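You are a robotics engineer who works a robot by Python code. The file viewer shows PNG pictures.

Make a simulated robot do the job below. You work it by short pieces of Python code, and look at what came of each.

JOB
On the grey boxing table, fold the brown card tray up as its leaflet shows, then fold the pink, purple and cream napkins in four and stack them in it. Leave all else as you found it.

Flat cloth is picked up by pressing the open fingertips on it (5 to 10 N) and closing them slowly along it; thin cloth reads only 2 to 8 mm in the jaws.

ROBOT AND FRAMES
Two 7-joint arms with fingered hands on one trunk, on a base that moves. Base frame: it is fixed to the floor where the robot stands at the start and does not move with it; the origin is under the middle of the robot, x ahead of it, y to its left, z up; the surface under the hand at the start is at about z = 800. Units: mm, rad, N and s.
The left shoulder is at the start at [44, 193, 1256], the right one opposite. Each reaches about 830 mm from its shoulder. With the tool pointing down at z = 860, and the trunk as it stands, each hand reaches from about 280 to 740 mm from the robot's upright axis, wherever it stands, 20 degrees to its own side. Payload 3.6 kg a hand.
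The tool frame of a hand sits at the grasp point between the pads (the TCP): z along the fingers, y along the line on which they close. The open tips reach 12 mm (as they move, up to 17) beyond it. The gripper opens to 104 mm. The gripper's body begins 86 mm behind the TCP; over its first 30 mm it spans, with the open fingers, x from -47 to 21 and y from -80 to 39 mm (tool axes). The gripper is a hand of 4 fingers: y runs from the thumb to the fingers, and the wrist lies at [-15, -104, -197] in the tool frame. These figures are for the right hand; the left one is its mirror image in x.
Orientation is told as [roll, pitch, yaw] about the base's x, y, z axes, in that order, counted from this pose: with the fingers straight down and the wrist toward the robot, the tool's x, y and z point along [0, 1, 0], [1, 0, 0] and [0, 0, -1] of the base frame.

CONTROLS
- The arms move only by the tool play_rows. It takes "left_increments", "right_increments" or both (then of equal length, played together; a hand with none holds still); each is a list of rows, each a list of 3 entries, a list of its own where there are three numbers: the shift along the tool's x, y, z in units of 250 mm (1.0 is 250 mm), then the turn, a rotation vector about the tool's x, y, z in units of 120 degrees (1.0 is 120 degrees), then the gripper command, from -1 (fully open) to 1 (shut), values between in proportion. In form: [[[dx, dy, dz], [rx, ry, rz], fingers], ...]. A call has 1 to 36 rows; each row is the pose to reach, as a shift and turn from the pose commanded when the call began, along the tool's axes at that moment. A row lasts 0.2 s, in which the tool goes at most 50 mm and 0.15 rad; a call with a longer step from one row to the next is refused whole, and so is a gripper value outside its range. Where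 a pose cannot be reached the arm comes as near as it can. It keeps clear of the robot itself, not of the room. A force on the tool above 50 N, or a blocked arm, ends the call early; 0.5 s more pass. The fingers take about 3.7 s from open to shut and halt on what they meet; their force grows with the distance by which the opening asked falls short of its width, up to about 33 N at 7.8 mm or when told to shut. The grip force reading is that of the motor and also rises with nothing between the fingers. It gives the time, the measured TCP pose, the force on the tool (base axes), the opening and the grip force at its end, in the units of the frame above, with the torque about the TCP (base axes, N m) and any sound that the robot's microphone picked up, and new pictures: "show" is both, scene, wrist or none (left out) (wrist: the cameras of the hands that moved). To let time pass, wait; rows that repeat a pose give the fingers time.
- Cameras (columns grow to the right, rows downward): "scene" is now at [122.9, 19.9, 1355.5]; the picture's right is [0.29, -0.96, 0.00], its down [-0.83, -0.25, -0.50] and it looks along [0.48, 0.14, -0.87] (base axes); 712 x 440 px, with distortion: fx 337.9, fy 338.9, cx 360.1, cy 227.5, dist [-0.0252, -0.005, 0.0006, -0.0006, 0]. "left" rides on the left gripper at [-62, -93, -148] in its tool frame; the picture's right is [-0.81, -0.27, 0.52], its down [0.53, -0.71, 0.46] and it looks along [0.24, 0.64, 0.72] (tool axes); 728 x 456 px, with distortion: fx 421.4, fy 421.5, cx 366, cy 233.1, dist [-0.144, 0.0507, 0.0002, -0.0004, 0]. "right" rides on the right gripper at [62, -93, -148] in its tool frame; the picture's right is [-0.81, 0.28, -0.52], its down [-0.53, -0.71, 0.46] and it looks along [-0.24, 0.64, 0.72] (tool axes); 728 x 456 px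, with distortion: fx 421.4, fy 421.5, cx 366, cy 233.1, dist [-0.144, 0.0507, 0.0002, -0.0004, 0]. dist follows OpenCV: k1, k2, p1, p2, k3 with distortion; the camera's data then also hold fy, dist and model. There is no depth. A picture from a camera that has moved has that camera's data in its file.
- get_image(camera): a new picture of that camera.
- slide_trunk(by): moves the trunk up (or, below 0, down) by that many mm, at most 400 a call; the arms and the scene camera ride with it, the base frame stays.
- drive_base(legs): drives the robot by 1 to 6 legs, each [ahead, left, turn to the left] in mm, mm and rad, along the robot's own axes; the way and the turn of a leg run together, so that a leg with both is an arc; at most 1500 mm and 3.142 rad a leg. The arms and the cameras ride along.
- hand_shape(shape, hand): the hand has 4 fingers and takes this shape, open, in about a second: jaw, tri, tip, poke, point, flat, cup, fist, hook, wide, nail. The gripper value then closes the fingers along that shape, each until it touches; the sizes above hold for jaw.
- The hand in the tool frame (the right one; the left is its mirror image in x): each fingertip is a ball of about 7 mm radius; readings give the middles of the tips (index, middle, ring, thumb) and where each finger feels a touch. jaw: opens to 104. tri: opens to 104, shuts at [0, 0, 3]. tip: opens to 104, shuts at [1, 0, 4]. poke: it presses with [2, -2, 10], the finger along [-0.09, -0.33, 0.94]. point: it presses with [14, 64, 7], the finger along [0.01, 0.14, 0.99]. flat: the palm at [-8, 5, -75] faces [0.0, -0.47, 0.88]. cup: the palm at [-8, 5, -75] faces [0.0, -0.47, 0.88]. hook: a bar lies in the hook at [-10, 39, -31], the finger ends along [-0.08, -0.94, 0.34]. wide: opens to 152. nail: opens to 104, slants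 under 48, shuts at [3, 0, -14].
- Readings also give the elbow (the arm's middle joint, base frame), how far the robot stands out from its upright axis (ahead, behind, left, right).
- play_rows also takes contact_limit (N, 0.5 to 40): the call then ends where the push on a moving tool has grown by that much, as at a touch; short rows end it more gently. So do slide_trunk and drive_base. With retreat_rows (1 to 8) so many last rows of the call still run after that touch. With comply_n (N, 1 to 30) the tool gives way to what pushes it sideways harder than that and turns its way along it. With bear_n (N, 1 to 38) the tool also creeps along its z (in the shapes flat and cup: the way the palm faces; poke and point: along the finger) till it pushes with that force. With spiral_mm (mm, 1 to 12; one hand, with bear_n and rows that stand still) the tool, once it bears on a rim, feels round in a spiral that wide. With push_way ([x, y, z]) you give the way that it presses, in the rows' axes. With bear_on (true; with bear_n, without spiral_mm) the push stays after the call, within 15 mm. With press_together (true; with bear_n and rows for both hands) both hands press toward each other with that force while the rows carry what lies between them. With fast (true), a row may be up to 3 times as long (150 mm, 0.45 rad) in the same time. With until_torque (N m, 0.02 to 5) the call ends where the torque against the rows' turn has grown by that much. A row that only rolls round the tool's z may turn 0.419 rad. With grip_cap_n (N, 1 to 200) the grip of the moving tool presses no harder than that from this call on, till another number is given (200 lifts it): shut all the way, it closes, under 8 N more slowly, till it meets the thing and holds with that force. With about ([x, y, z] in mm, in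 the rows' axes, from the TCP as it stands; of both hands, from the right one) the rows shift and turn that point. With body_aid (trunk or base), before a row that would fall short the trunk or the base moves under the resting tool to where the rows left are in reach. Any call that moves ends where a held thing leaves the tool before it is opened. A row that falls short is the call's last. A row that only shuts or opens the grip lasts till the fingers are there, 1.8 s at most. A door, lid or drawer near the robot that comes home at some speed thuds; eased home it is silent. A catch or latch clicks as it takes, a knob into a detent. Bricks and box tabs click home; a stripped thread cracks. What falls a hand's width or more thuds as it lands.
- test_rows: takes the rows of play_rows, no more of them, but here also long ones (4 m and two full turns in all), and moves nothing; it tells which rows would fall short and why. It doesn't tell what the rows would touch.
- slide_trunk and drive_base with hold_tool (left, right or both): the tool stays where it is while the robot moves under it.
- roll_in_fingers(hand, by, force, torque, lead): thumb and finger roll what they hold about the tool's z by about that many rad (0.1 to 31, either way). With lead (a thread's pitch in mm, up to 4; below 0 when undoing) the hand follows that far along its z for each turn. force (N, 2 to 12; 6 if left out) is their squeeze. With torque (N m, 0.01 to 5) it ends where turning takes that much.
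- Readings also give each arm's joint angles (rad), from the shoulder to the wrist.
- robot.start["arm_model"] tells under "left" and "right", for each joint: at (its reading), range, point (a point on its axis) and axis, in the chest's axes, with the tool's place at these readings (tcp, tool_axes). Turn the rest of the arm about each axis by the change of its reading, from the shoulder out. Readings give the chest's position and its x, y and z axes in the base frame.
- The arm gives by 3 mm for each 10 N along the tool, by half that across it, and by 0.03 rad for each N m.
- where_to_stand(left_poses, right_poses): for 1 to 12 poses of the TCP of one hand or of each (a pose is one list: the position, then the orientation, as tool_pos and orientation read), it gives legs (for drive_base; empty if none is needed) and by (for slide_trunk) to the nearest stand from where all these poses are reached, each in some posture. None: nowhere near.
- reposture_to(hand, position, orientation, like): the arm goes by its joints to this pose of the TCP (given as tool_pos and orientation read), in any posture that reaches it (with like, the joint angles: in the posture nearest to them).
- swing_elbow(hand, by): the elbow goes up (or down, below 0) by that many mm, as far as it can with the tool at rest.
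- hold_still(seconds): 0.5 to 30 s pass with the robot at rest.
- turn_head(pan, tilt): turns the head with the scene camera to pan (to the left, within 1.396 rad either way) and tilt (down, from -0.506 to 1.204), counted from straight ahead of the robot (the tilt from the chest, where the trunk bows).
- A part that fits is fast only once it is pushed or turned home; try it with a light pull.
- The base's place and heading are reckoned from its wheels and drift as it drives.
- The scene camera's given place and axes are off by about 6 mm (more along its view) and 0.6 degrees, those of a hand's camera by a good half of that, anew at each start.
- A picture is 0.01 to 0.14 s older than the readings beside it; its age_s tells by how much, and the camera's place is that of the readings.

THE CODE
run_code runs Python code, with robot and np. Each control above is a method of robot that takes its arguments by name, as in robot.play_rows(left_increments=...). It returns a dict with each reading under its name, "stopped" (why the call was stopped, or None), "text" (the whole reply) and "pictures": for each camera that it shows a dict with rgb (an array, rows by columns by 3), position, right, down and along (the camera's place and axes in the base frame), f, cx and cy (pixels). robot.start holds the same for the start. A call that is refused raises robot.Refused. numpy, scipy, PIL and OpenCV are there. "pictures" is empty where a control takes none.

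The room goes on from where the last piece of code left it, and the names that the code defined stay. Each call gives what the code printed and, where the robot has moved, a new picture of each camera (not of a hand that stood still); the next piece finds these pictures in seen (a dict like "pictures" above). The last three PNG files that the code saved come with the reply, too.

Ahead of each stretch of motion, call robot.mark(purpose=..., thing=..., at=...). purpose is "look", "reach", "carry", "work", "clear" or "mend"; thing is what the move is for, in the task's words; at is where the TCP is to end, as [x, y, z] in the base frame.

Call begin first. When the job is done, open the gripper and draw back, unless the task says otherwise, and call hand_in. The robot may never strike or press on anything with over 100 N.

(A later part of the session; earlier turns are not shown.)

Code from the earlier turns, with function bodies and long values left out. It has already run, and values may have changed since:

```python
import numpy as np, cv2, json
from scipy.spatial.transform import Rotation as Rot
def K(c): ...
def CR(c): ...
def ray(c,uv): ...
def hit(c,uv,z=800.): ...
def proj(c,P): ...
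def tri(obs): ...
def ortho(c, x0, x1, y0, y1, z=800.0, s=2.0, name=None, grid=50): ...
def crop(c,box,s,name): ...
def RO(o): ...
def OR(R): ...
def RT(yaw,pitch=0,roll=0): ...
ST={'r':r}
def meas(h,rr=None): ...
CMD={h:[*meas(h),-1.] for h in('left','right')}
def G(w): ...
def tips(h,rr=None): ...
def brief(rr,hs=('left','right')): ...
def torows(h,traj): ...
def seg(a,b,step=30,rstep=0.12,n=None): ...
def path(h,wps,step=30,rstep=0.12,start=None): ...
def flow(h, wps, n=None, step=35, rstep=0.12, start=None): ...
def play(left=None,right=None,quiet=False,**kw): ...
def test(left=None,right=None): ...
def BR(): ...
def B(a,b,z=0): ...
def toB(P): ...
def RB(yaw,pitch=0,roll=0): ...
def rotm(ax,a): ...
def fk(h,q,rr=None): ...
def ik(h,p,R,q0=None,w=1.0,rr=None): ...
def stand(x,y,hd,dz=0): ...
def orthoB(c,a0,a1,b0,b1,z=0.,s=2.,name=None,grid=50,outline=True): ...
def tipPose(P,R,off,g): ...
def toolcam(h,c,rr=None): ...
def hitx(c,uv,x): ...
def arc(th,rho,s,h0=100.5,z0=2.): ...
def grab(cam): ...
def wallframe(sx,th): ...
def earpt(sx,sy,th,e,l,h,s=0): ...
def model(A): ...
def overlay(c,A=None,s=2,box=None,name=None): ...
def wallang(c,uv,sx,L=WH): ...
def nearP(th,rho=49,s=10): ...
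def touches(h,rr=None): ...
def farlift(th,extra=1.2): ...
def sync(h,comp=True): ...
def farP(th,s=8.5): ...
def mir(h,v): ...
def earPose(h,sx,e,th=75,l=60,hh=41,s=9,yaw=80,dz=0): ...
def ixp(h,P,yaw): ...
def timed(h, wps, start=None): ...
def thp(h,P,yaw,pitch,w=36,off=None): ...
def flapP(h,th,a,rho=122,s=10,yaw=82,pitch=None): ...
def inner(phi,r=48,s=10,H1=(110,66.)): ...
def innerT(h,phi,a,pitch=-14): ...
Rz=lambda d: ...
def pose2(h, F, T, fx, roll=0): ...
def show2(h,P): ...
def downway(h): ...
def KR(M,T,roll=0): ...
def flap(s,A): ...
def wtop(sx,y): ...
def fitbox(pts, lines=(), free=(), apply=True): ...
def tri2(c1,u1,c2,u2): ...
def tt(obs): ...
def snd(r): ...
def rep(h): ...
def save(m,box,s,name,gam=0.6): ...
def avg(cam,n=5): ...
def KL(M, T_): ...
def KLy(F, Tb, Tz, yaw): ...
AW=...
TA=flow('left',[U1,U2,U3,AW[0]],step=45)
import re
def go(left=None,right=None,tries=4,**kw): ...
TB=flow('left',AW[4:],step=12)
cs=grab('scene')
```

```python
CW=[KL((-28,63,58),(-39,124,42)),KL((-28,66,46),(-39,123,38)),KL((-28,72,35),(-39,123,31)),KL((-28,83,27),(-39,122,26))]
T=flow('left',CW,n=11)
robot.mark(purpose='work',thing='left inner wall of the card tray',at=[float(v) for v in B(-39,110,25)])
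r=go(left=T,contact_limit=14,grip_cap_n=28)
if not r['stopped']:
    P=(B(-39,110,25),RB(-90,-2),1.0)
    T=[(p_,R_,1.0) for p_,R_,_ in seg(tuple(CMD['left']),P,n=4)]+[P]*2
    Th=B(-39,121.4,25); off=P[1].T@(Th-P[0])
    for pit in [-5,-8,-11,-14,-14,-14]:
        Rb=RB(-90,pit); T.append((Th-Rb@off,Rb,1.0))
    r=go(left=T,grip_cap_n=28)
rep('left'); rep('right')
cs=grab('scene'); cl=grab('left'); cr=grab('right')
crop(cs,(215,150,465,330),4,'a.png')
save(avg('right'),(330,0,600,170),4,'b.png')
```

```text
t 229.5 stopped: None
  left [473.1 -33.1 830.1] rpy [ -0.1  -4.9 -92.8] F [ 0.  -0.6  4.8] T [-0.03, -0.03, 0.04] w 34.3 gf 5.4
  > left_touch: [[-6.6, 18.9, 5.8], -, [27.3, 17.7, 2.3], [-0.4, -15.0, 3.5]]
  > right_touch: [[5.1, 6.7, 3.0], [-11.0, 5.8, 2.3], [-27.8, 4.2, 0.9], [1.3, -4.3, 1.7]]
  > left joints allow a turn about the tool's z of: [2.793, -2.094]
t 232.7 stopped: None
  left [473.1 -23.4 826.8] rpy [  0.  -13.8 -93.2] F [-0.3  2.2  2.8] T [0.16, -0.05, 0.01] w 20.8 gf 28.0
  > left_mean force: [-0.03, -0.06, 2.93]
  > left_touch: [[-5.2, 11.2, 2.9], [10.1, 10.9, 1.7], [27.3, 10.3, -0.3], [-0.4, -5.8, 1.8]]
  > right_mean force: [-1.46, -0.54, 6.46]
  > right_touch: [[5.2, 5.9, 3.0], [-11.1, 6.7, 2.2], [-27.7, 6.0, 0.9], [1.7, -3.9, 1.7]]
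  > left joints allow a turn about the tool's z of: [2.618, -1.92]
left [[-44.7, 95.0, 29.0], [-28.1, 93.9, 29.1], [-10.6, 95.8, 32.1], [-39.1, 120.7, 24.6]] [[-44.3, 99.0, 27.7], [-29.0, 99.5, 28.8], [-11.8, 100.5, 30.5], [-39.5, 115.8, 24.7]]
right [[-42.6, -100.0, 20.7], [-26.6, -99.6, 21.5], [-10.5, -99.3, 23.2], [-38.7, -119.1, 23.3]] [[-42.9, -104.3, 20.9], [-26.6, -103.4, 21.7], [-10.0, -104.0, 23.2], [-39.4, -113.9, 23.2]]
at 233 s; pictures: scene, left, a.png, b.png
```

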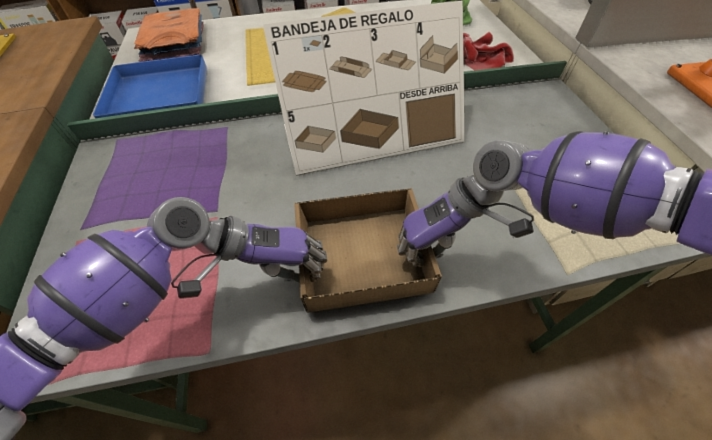

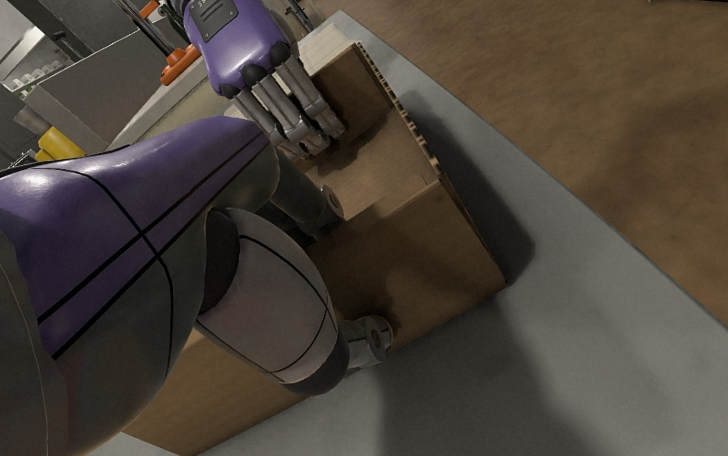

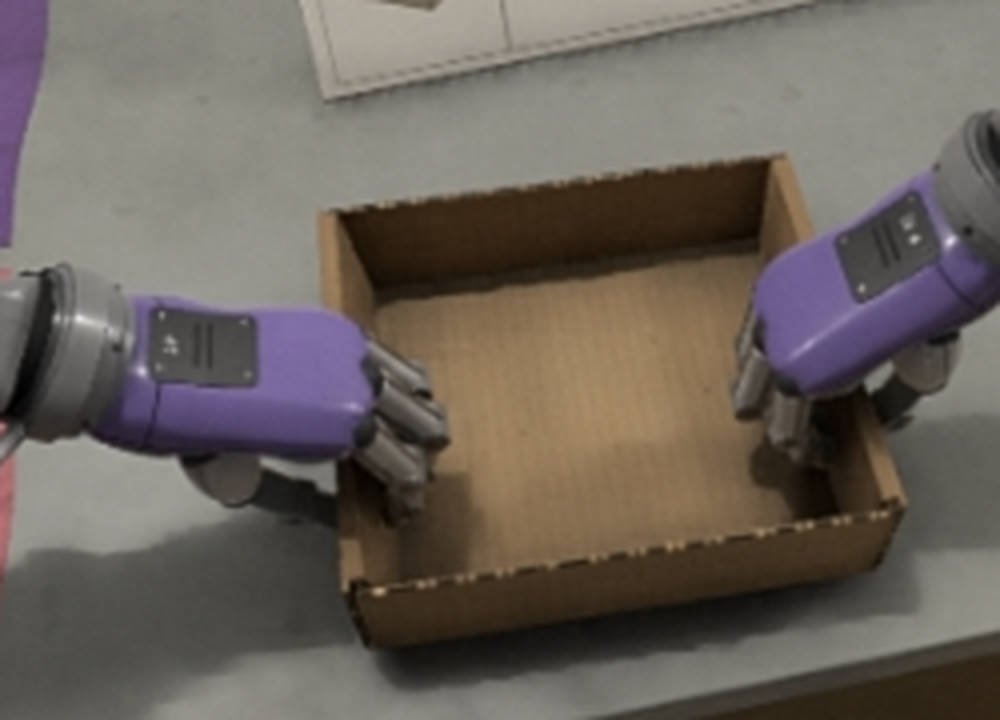

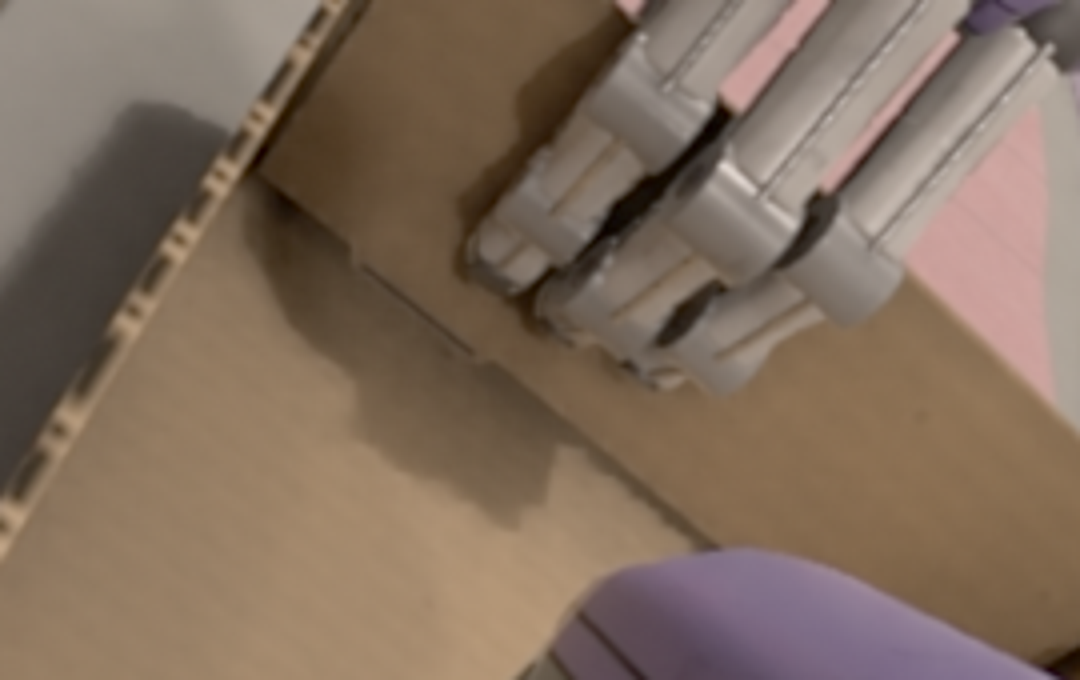

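```python
T=[]
for k,pit in enumerate([-17,-20,-23,-23,-23]):
    Rb=RB(-90,pit); T.append((Th+np.array([0,0,1.0])-Rb@off,Rb,1.0))
r=go(left=T,grip_cap_n=30)
rep('left'); rep('right')
cs=grab('scene'); cl=grab('left'); cr=grab('right')
save(avg('right'),(330,0,600,170),4,'b.png')
```

```text
t 234.8 stopped: None
  left [474.3 -21.8 827.9] rpy [  0.  -22.5 -93.1] F [0.4 3.5 0.5] T [0.3, -0.09, 0.1] w 11.9 gf 30.0
  > left_mean force: [-0.14, 3.41, 0.29]
  > left_touch: [[-9.9, 6.2, 1.5], [10.7, 6.7, 0.1], [27.1, 8.8, -2.7], [-1.4, -3.8, 1.9]]
  > right_mean force: [-1.08, -2.96, 7.0]
  > right_touch: [[5.0, 4.8, 3.2], [-10.9, 6.3, 2.2], [-27.1, 5.8, 1.1], [1.0, -4.1, 0.8]]
  > left joints allow a turn about the tool's z of: [2.443, -2.094]
left [[-48.8, 102.0, 30.0], [-27.3, 100.9, 31.0], [-10.9, 100.5, 35.1], [-41.2, 118.7, 24.8]] [[-47.9, 105.9, 29.9], [-27.3, 106.0, 31.4], [-10.9, 105.1, 34.8], [-39.4, 115.0, 25.7]]
right [[-42.2, -100.9, 20.7], [-26.2, -100.5, 21.4], [-10.1, -100.1, 23.1], [-38.3, -120.0, 23.3]] [[-42.3, -106.3, 20.8], [-26.4, -104.7, 21.7], [-10.2, -105.1, 23.0], [-38.3, -114.9, 24.1]]
at 235 s; pictures: scene, left, b.png
```

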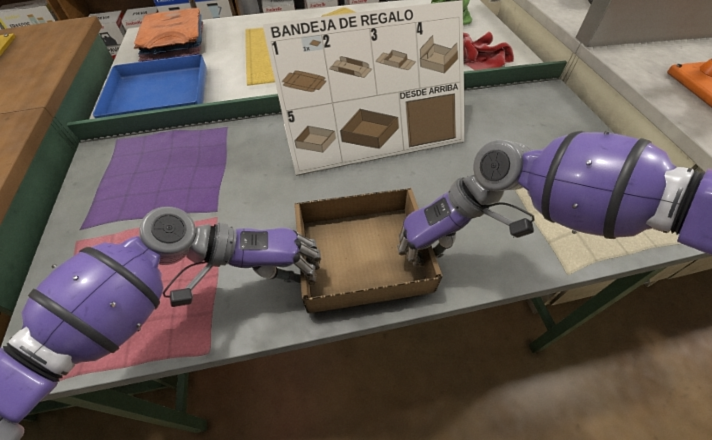

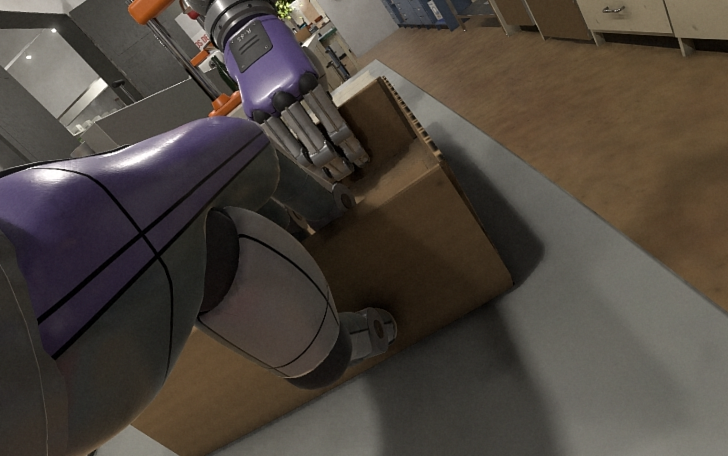

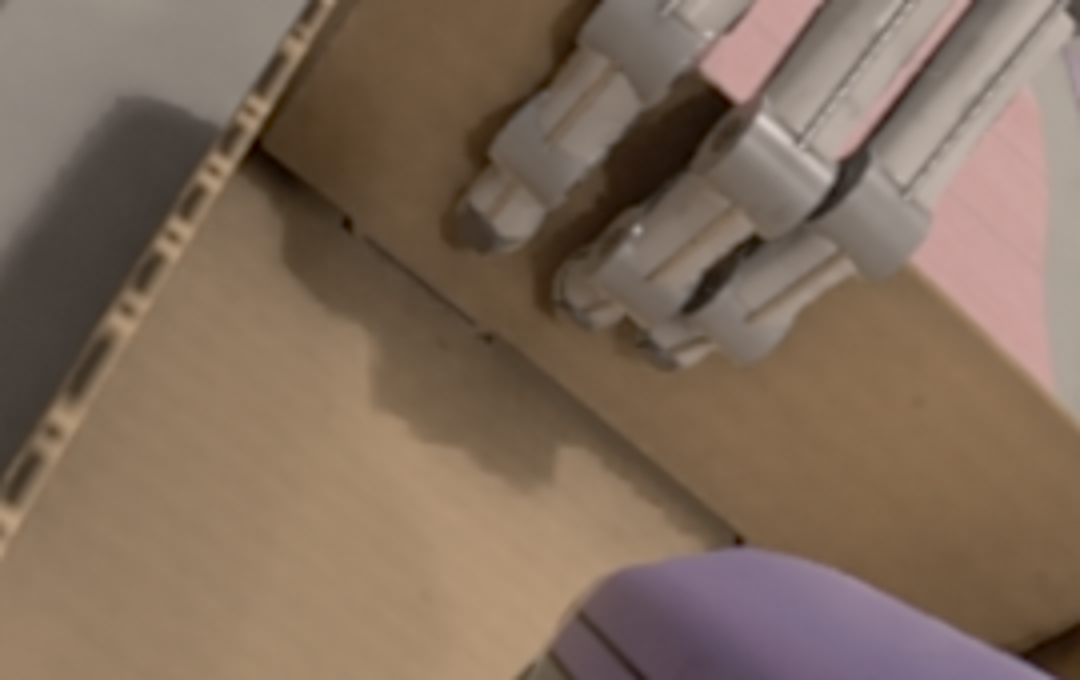

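```python
sync('right',comp=False)
pr,Rr,_=CMD['right']
V0=(pr+np.array([0,0,2.]),Rr,G(34)); V1=(B(-36,-108,100),RB(90,0),G(30)); V2=(B(44,-10,125),RB(90,-8),G(5)); V3=(B(44,101,92),RB(90,-5),1.0)
TR=[(pr,Rr,G(34)),(pr,Rr,G(34)),V0]+flow('right',[V1,V2,V3],step=32,start=V0)
print(len(TR))
Pl=(B(-39,110.5,24),RB(-90,5),1.0)
TL=seg(tuple(CMD['left']),Pl,n=8); TL+=[Pl]*(len(TR)-len(TL))
print(test(left=TL,right=TR)['text'])
robot.mark(purpose='reach',thing='top of the left end wall',at=[float(v) for v in V3[0]])
r=go(left=TL,right=TR,grip_cap_n=20)
rep('left'); rep('right')
cs=grab('scene'); cr=grab('right')
save(avg('right'),(180,240,420,420),5,'b.png')
```

```text
16
every row is in reach
left fingertips at the last pose, as now bent (base frame): [[462.0, -33.0, 819.0], [483.0, -35.0, 820.0], [499.0, -38.0, 823.0], [470.0, -16.0, 823.0]]
right fingertips at the last pose, as now bent (base frame): [[550.0, -26.0, 885.0], [566.0, -26.0, 886.0], [582.0, -27.0, 887.0], [553.0, -45.0, 884.0]]
every row is in reach
left fingertips at the last pose, as now bent (base frame): [[462.0, -33.0, 819.0], [483.0, -35.0, 820.0], [499.0, -38.0, 823.0], [470.0, -16.0, 823.0]]
right fingertips at the last pose, as now bent (base frame): [[550.0, -26.0, 885.0], [566.0, -26.0, 886.0], [582.0, -27.0, 887.0], [553.0, -45.0, 884.0]]
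t 239.3 stopped: None
  left [473.  -25.8 827. ] rpy [  0.1   4.5 -92.8] F [-2.2  1.3  9.3] T [-0.03, 0.01, 0.04] w 9.2 gf 20.0
  right [553.9 -36.3 887.7] rpy [ 0.3 -4.9 87. ] F [-0.6 -0.2 -0.5] T [0.07, -0.07, -0.04] w 0.0 gf 3.2
  > left_touch: [[-5.4, 3.5, 3.6], [10.9, 3.9, 2.0], -, [0.1, -4.6, 2.6]]
  > left joints allow a turn about the tool's z of: [0.524, -2.793]
  > right joints allow a turn about the tool's z of: [0.349, -0.524]
  > heard: click, click
left [[-43.9, 100.9, 24.6], [-27.2, 98.4, 24.5], [-11.9, 96.7, 27.8], [-39.4, 118.4, 26.4]] [[-44.4, 104.9, 24.1], [-28.1, 104.4, 25.7], None, [-39.0, 112.9, 25.8]]
right [[35.2, 107.6, 85.7], [53.5, 103.9, 85.8], [68.8, 105.9, 89.0], [41.9, 99.0, 86.8]] None
at 239 s; pictures: scene, right, left, b.png
```

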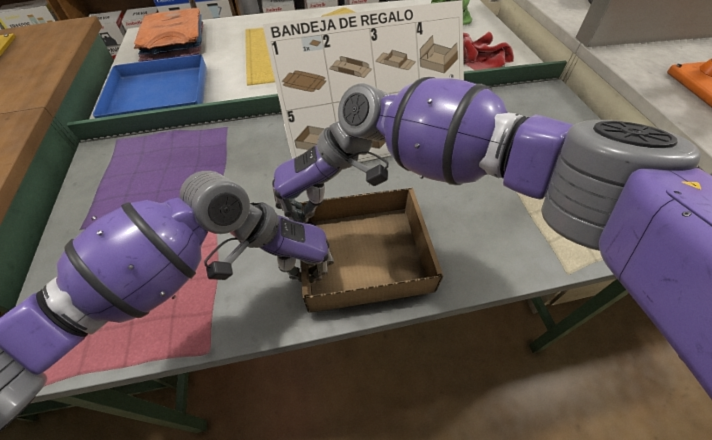

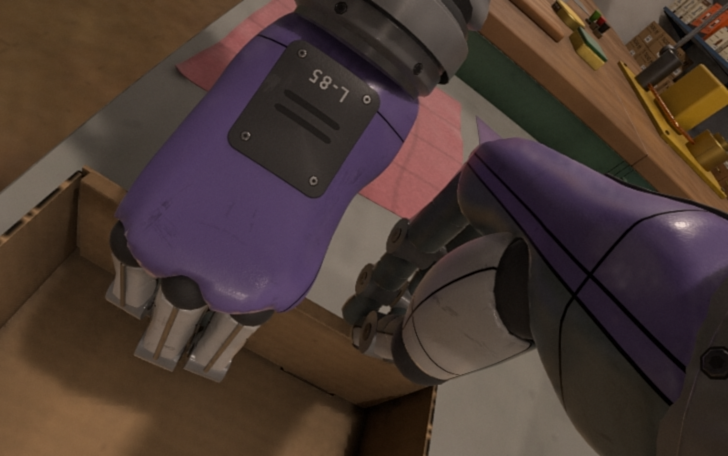

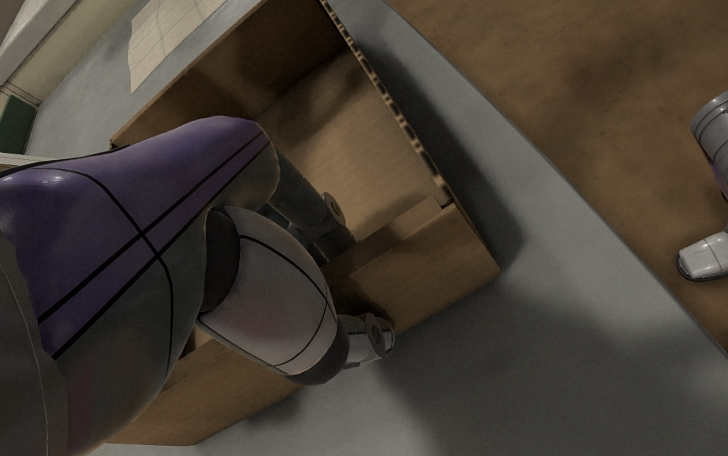

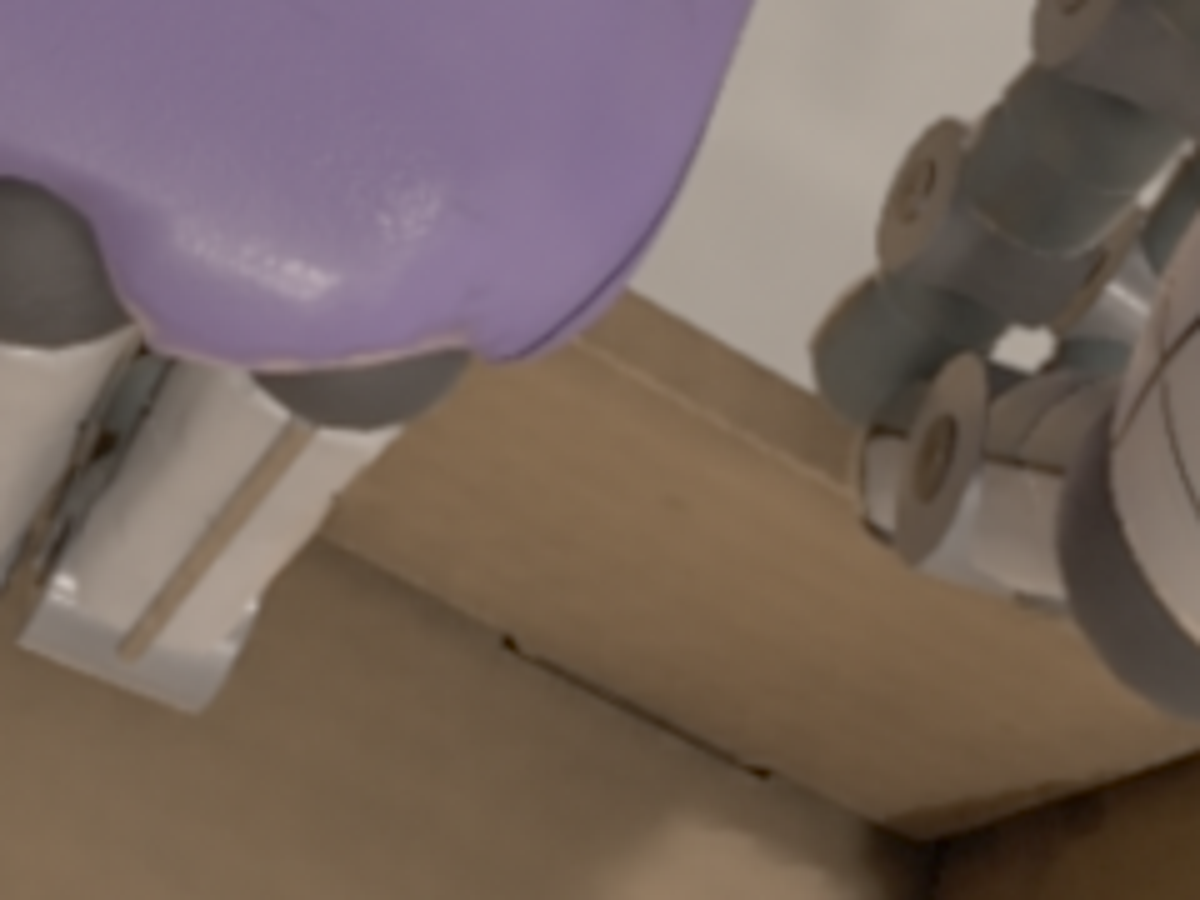

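```python
def basepose(rr=None):
    v=(rr or ST['r'])['robot x, y, heading']; return np.array(v[:2],float),float(v[2])
def before_drive(P,Q):
    """pose now that becomes P after the base has gone to Q=(x,y,heading)"""
    b,h=basepose(); Rq=Rz(np.degrees(h-Q[2]))
    p=np.array([b[0],b[1],0])+Rq@(P[0]-np.array([Q[0],Q[1],0]))
    return (p,Rq@P[1],P[2])
def leg_to(Q):
    b,h=basepose(); d=np.array(Q[:2])-b; th=Q[2]-h
    # arc: body-frame displacement for constant twist
    dl=np.array([np.cos(h)*d[0]+np.sin(h)*d[1],-np.sin(h)*d[0]+np.cos(h)*d[1]])
    if abs(th)>1e-3:
        V=np.array([[np.sin(th),-(1-np.cos(th))],[1-np.cos(th),np.sin(th)]])/th
        dl=np.linalg.solve(V,dl)
    return [float(dl[0]),float(dl[1]),float(th)]
Q=(90,110,0.0)
HL=before_drive((np.array([470,440,950.]),RT(-10,-5),G(40)),Q); HR=before_drive((np.array([470,50,950.]),RT(10,-5),G(40)),Q)
sync('left',comp=False); sync('right')
pl,Rl,_=CMD['left']; pr,Rr,_=CMD['right']
a0=(pl+np.array([0,0,2.]),Rl,G(34)); a1=(pl+np.array([0,3,85.]),RB(-85,0),G(36))
n=17
TL=[(pl,Rl,G(34)),(pl,Rl,G(34)),a0]+flow('left',[a1,HL],n=n-3,start=a0)
TR=flow('right',[(pr+np.array([0,-50,40.]),RB(80,-5),G(10)),HR],n=n)
print(test(left=TL,right=TR)['text'],leg_to(Q))
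robot.mark(purpose='clear',thing='card tray',at=[float(v) for v in HL[0]])
r=go(left=TL,right=TR)
print(snd(r))
cs=grab('scene'); crop(cs,(270,160,470,330),5,'a.png')
```

```text
every row is in reach
left fingertips at the last pose, as now bent (base frame): [[505.0, 200.0, 945.0], [513.0, 214.0, 946.0], [520.0, 228.0, 950.0], [491.0, 211.0, 945.0]]
right fingertips at the last pose, as now bent (base frame): [[417.0, -167.0, 945.0], [413.0, -185.0, 946.0], [414.0, -201.0, 949.0], [408.0, -174.0, 946.0]]
every row is in reach
left fingertips at the last pose, as now bent (base frame): [[505.0, 200.0, 945.0], [513.0, 214.0, 946.0], [520.0, 228.0, 950.0], [491.0, 211.0, 945.0]]
right fingertips at the last pose, as now bent (base frame): [[417.0, -167.0, 945.0], [413.0, -185.0, 946.0], [414.0, -201.0, 949.0], [408.0, -174.0, 946.0]] [19.812889630153613, 142.96376029068242, 0.227]
t 244.0 stopped: None
  left [500.2 208.4 947.4] rpy [  0.1  -4.7 -23. ] F [0.  0.  0.4] T [0.02, 0.01, 0.01] w 39.4 gf 0.1
  right [ 411.8 -173.7  949.5] rpy [ 0.4 -5.5 -3.1] F [-0.6 -0.2 -0.5] T [0.04, -0.12, 0.01] w 39.2 gf 0.1
  > left joints allow a turn about the tool's z of: [3.665, -1.222]
  > right joints allow a turn about the tool's z of: [1.396, -1.222]
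[]
at 244 s; pictures: scene, right, left, a.png
```

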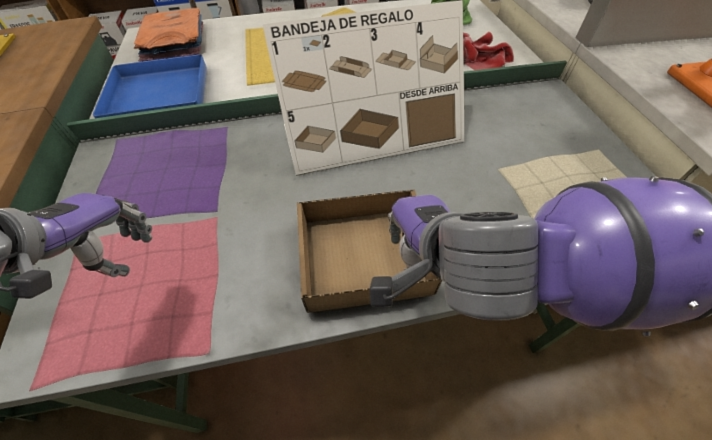

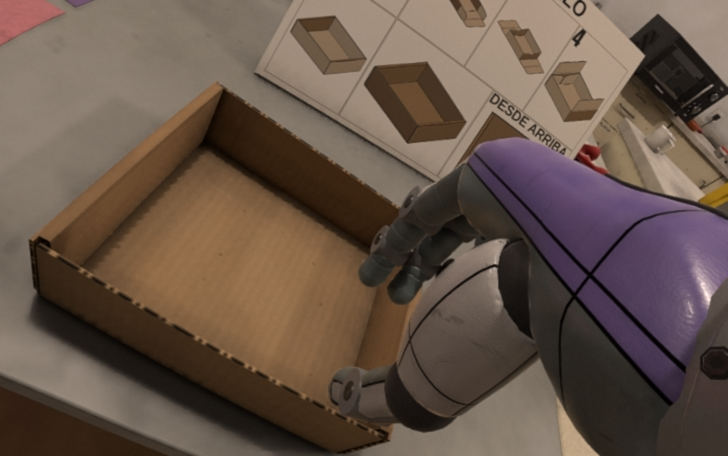

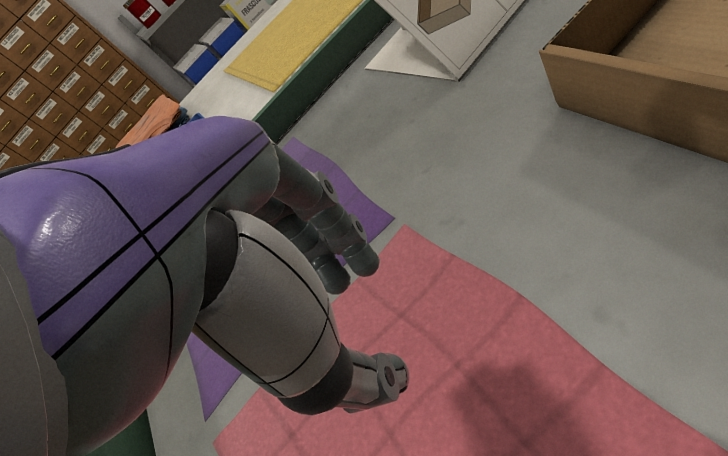

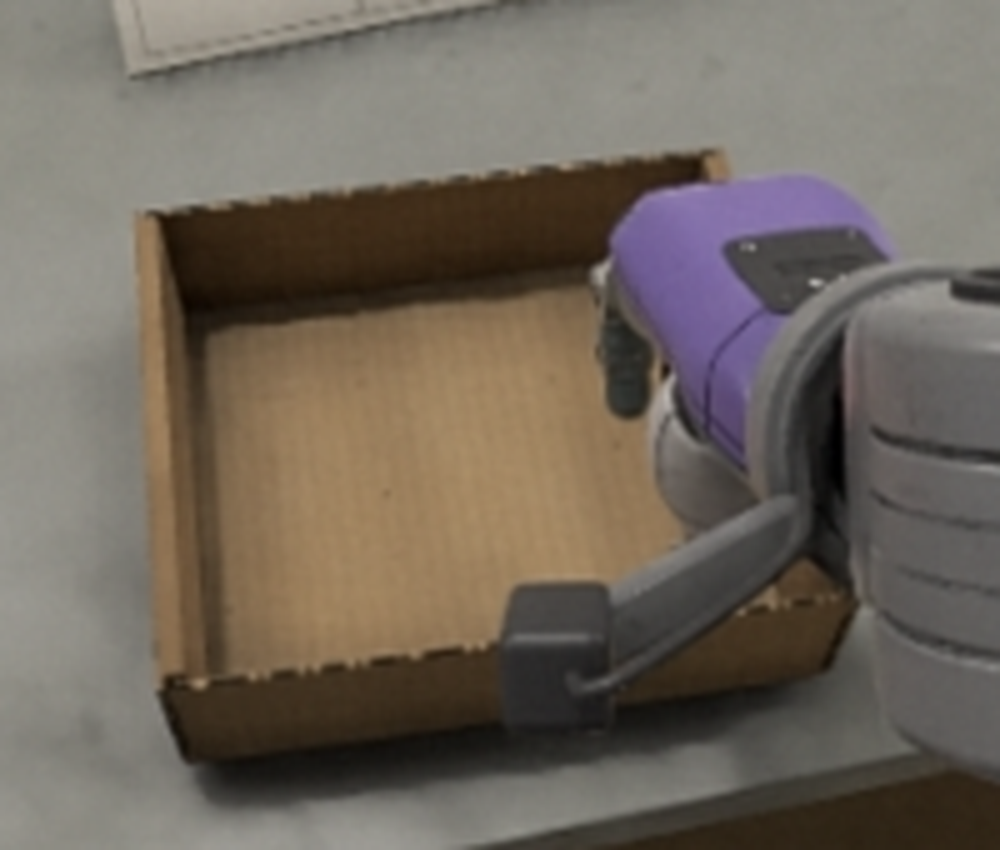

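```python
def avgcam(cam,n=4):
    c=dict(grab(cam)); c['rgb']=np.clip(np.mean([c['rgb'].astype(float)]+[grab(cam)['rgb'].astype(float) for _ in range(n-1)],0),0,255).astype(np.uint8); return c
PRE={k:avgcam(k) for k in ('scene','left','right')}
print(ST['r']['right_elbow'],ST['r']['left_elbow'])
robot.mark(purpose='reach',thing='pink napkin',at=[470.,440.,950.])
r=robot.drive_base(legs=[leg_to(Q)]); ST['r']=r
print(r['stopped'],r['robot x, y, heading']); 
sync('left'); sync('right'); print(r['left_tool_pos'],r['right_tool_pos'],r['left_elbow'],r['right_elbow'])
cs=avgcam('scene'); cl=avgcam('left'); cr=avgcam('right')
ortho(cs,330,1030,-60,560,800.5,1.5,'a.png')
```

```text
[224.0, -465.0, 1150.0] [164.0, 442.0, 1143.0]
None [90.7, 115.2, 0.005]
[471.5, 445.1, 947.2] [471.2, 52.9, 949.3] [90.9, 597.0, 1143.0] [354.0, -273.0, 1150.0]
at 246 s; pictures: scene, right, left, a.png
```

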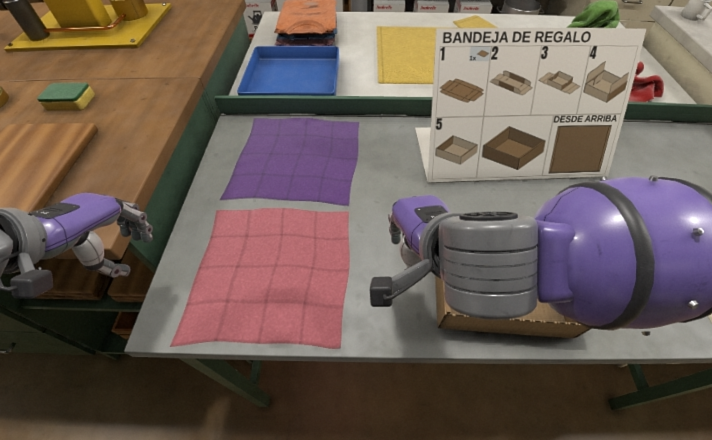

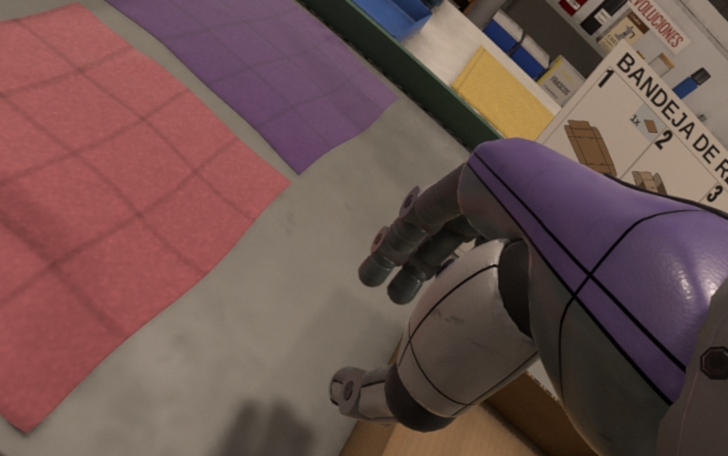

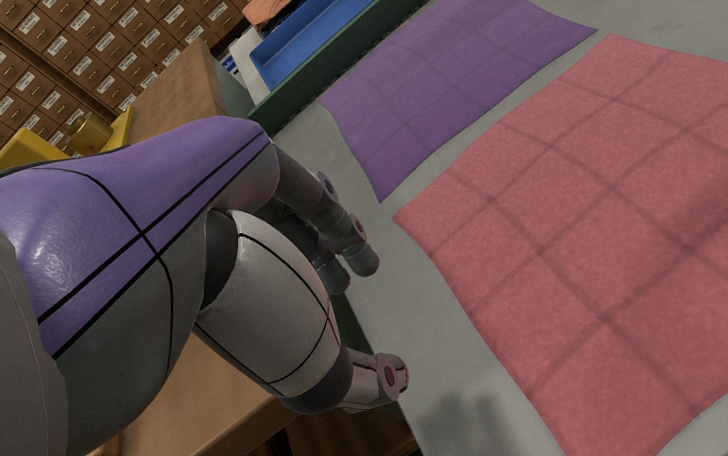

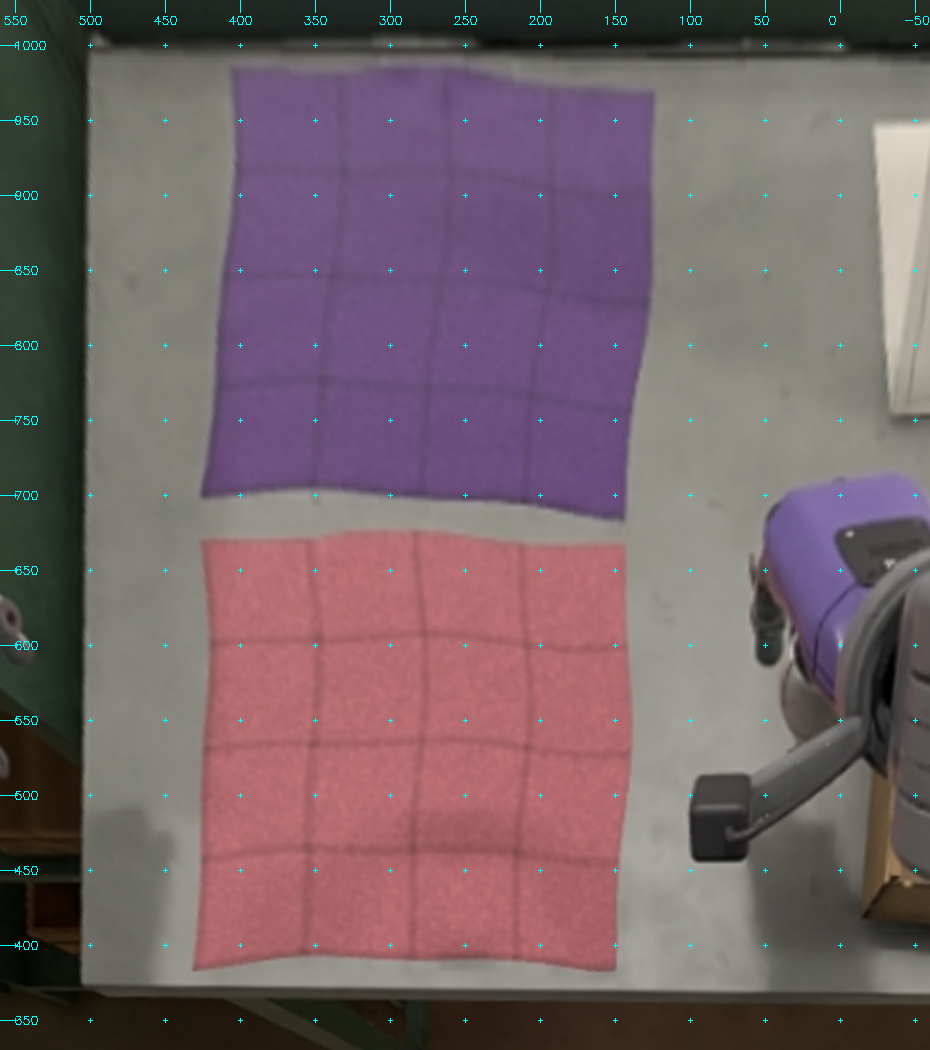

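```python
ortho(cl,360,720,110,460,800.5,2.5,'a.png',grid=20)
ortho(cr,360,720,110,460,800.5,2.5,'b.png',grid=20)
print(r['text'])
```

```text
clock: 246.3
left_tool_pos: [471.5, 445.1, 947.2]
left_orientation: [0.004, -0.082, -0.176]
left_force: [-0.1, -0.2, 0.4]
left_ft_torque: [0.03, 0.02, 0.02]
left_grip_width: 39.4
left_finger_force: 0.1
left_shape: jaw
left_fingertips: [[-6.1, 27.2, 4.0], [11.5, 27.2, 4.0], [27.6, 28.2, -0.2], [-0.5, -27.5, 2.8]]
left_joint angles: [-0.241, 1.159, 0.325, 2.269, 0.846, -0.908, 0.429]
left_elbow: [90.9, 597.0, 1143.0]
right_tool_pos: [471.2, 52.9, 949.3]
right_orientation: [0.002, -0.092, 0.176]
right_force: [-0.3, -0.1, -0.2]
right_ft_torque: [0.03, -0.06, 0.0]
right_grip_width: 39.2
right_finger_force: 0.1
right_shape: jaw
right_fingertips: [[6.3, 27.1, 4.0], [-10.8, 27.1, 4.0], [-28.0, 26.8, -0.1], [0.1, -28.0, 3.3]]
right_joint angles: [1.454, 0.773, -1.63, 2.421, 0.347, -1.51, 1.511]
right_elbow: [354.0, -273.0, 1150.0]
trunk travel left (down, up): [-481.0, 55.0]
robot x, y, heading: [90.7, 115.2, 0.005]
stands out: [450.0, 260.0, 560.0, 450.0]
chest position: [114.0, 115.4, 1262.7]
chest axes: [[0.9474, 0.0048, -0.3201], [-0.0051, 1.0, -0.0002], [0.3201, 0.0018, 0.9474]]
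head pan, tilt: [0.0, 0.949]
at 246 s; pictures: a.png, b.png
```

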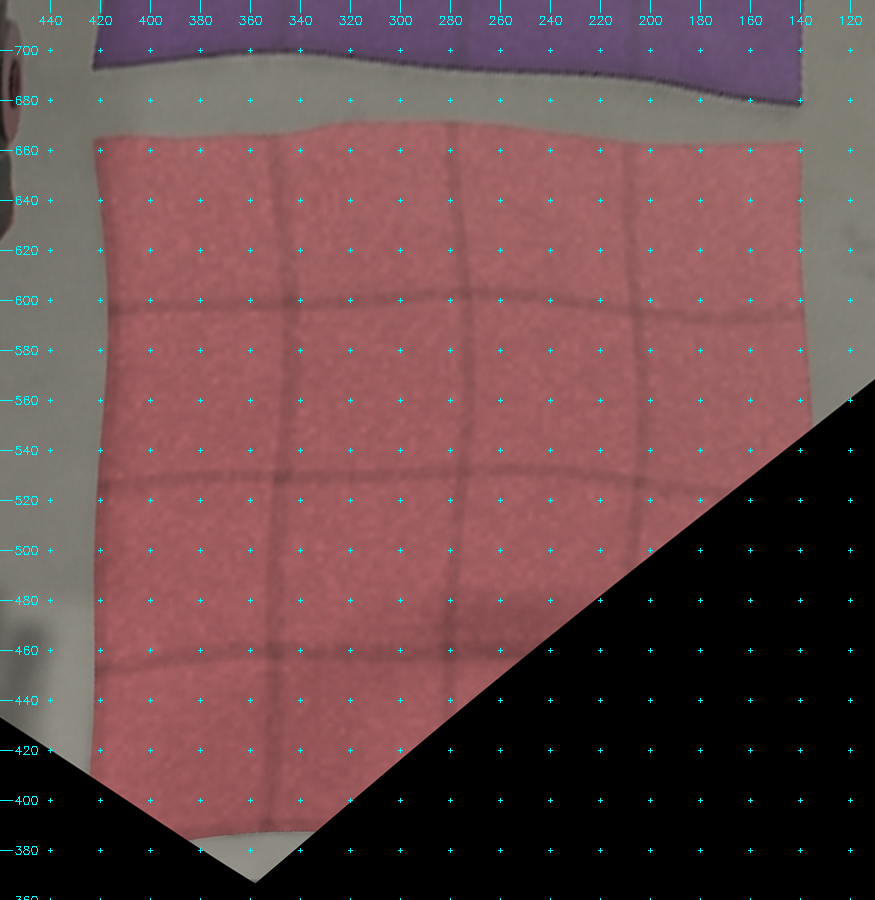

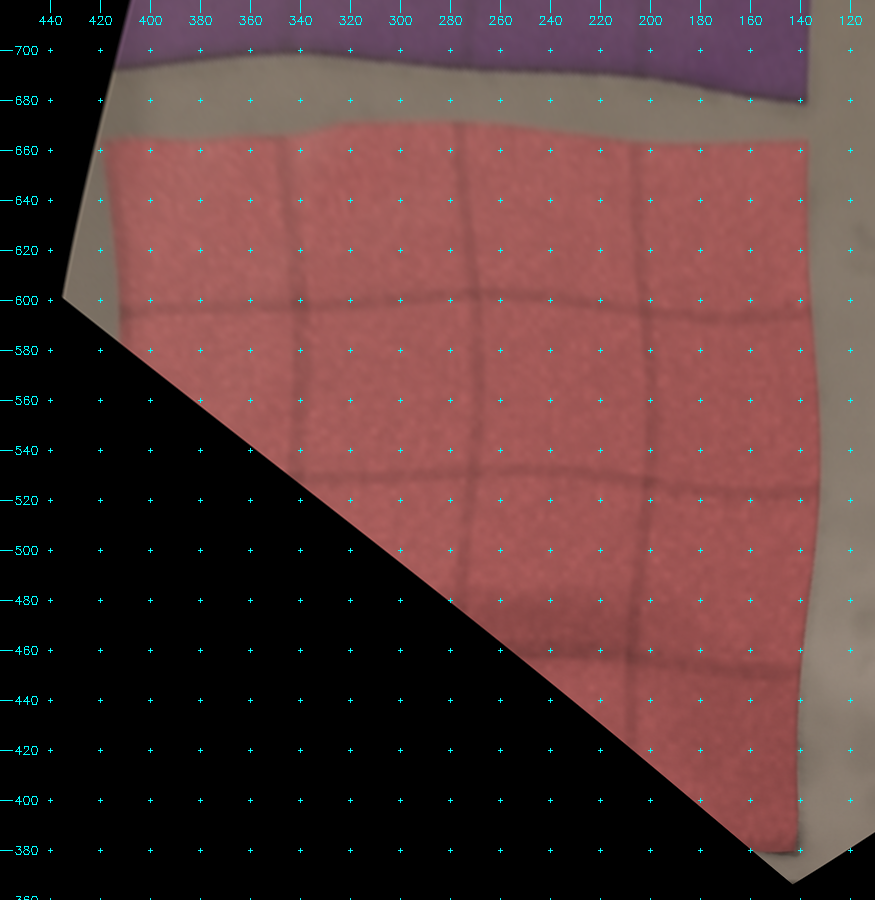

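```python
gL=(np.array([527,386,815.]),RT(0,0),G(40)); gR=(np.array([523.5,167,815.]),RT(0,0),G(40))
up=lambda P,dz,g=None:(P[0]+np.array([0,0,dz]),P[1],P[2] if g is None else g)
TL=flow('left',[up(gL,45),gL],n=8); TR=flow('right',[up(gR,45),gR],n=8)
t=test(left=TL,right=TR)
if 'every row is in reach' in t['text']:
    robot.mark(purpose='reach',thing='pink napkin',at=[527.,386.,811.])
    r=go(left=TL,right=TR)
    r=play(left=[gL]*5,right=[gR]*5,bear_n=8)
    print(tips('left'),tips('right'))
```

```text
every row is in reach
left fingertips at the last pose, as now bent (base frame): [[553.0, 380.0, 811.0], [553.0, 397.0, 811.0], [554.0, 414.0, 815.0], [499.0, 386.0, 812.0]]
right fingertips at the last pose, as now bent (base frame): [[550.0, 173.0, 811.0], [550.0, 156.0, 811.0], [550.0, 139.0, 815.0], [495.0, 167.0, 812.0]]
t 248.4 stopped: None
  left [526.5 386.  815. ] rpy [-0.1 -0.1  0. ] F [-0.1  0.   0.3] T [0.0, 0.01, 0.02] w 39.4 gf 0.0
  right [523.2 167.4 814.6] rpy [0.  0.  0.1] F [-0.5 -0.2  0.1] T [0.03, -0.07, 0.0] w 39.2 gf 0.1
  > left joints allow a turn about the tool's z of: [3.491, -1.396]
  > right joints allow a turn about the tool's z of: [1.92, -1.222]
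t 249.9 stopped: None
  left [527.9 386.  812.3] rpy [-0.1 -0.5  0. ] F [-1.2  0.1  9.1] T [0.01, -0.13, 0.02] w 38.9 gf 0.0
  right [523.1 167.7 811.5] rpy [ 0.2 -0.1  0.2] F [-0.3  0.1  6.1] T [-0.02, -0.04, 0.0] w 40.2 gf 0.1
  > left_mean force: [-0.78, 0.33, 6.89]
  > left_touch: [-, -, -, [-3.9, -32.4, 11.8]]
  > right_mean force: [-0.48, -0.33, 6.25]
  > left joints allow a turn about the tool's z of: [3.491, -1.396]
  > right joints allow a turn about the tool's z of: [1.92, -1.396]
[[554.2 379.3 808.2]
 [553.6 397.5 808.2]
 [556.1 413.6 812.7]
 [500.3 385.8 809.3]] [[550.2 174.1 807.6]
 [550.2 157.  807.5]
 [550.  139.8 811.6]
 [495.1 167.7 808.1]]
at 250 s; pictures: scene, right, left
```

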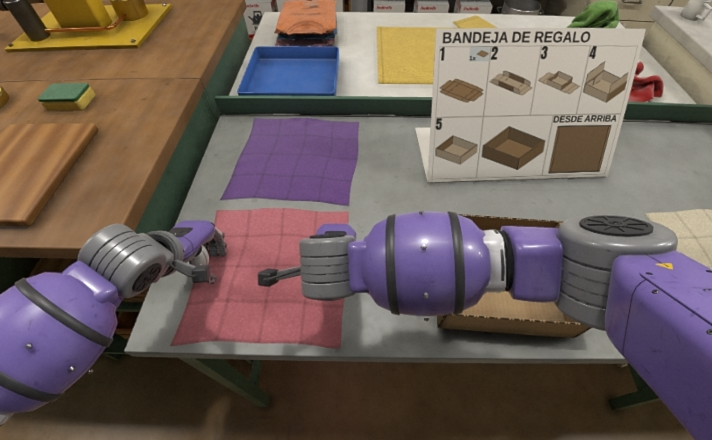

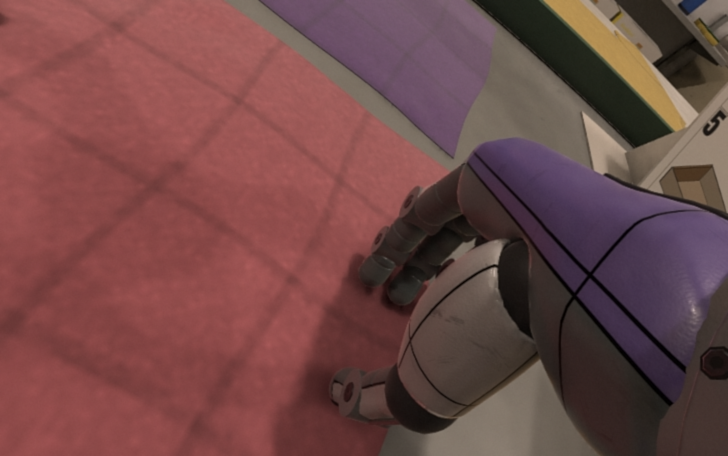

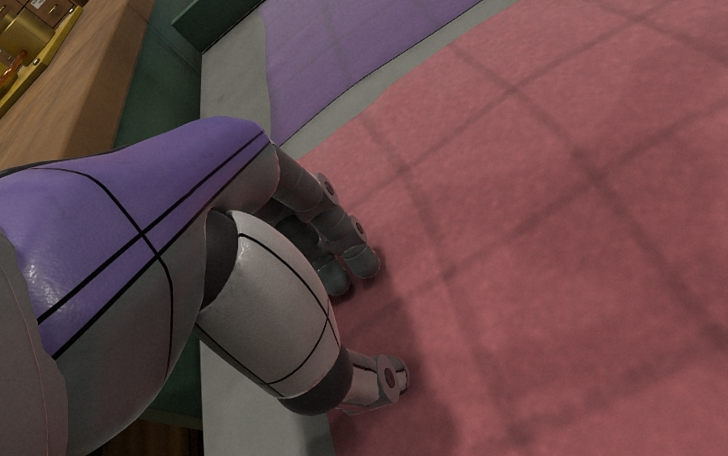

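```python
def closing(h,w0=40,n=12,dp=1.5,hold=2):
    p_,R_,_=CMD[h]
    Rn=R_@Rot.from_rotvec([np.radians(dp),0,0]).as_matrix()
    if (Rn@np.array([0,1,0]))[2]>(R_@np.array([0,1,0]))[2]:
        Rn=R_@Rot.from_rotvec([-np.radians(dp),0,0]).as_matrix()
    return [(p_,Rn,G(w0))]+[(p_,Rn,G(w0*(1-(k+1)/n))) for k in range(n)]+[(p_,Rn,1.0)]*hold
robot.mark(purpose='work',thing='pink napkin',at=[527.,386.,811.])
r=play(left=closing('left'),right=closing('right'),bear_n=8,grip_cap_n=15)
print(tips('left'),tips('right'))
save(avg('left'),(250,180,560,440),3,'a.png'); save(avg('right'),(170,180,480,440),3,'b.png')
```

```text
t 251.2 stopped: stopped in row 3 (right hand): the held thing left the tool; the commanded pose is now the measured one
  left [528.4 385.9 812.9] rpy [-0.1  0.6  0.1] F [-0.1 -0.1  0.3] T [0.01, 0.01, 0.02] w 28.9 gf 14.4
  right [523.8 168.3 812.3] rpy [0.4 0.8 0.4] F [-1.1 -0.1  5.5] T [0.01, -0.1, 0.01] w 30.5 gf 0.1
  > left_mean force: [0.75, 1.07, 8.04]
  > right_mean force: [0.7, -0.07, 4.31]
  > right_touch: [[10.1, 26.8, 13.0], -, -, -]
  > left joints allow a turn about the tool's z of: [3.491, -1.571]
  > right joints allow a turn about the tool's z of: [1.92, -1.222]
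  > stopped in row 3 (right hand): the held thing left the tool; the commanded pose is now the measured one
[[545.7 379.6 811.1]
 [548.4 396.9 809. ]
 [546.7 413.3 813.6]
 [515.4 384.7 813.2]] [[549.4 174.7 806.9]
 [547.8 157.9 807.9]
 [548.2 141.2 811.7]
 [499.7 168.6 810.1]]
at 252 s; pictures: scene, right, left, a.png, b.png
```

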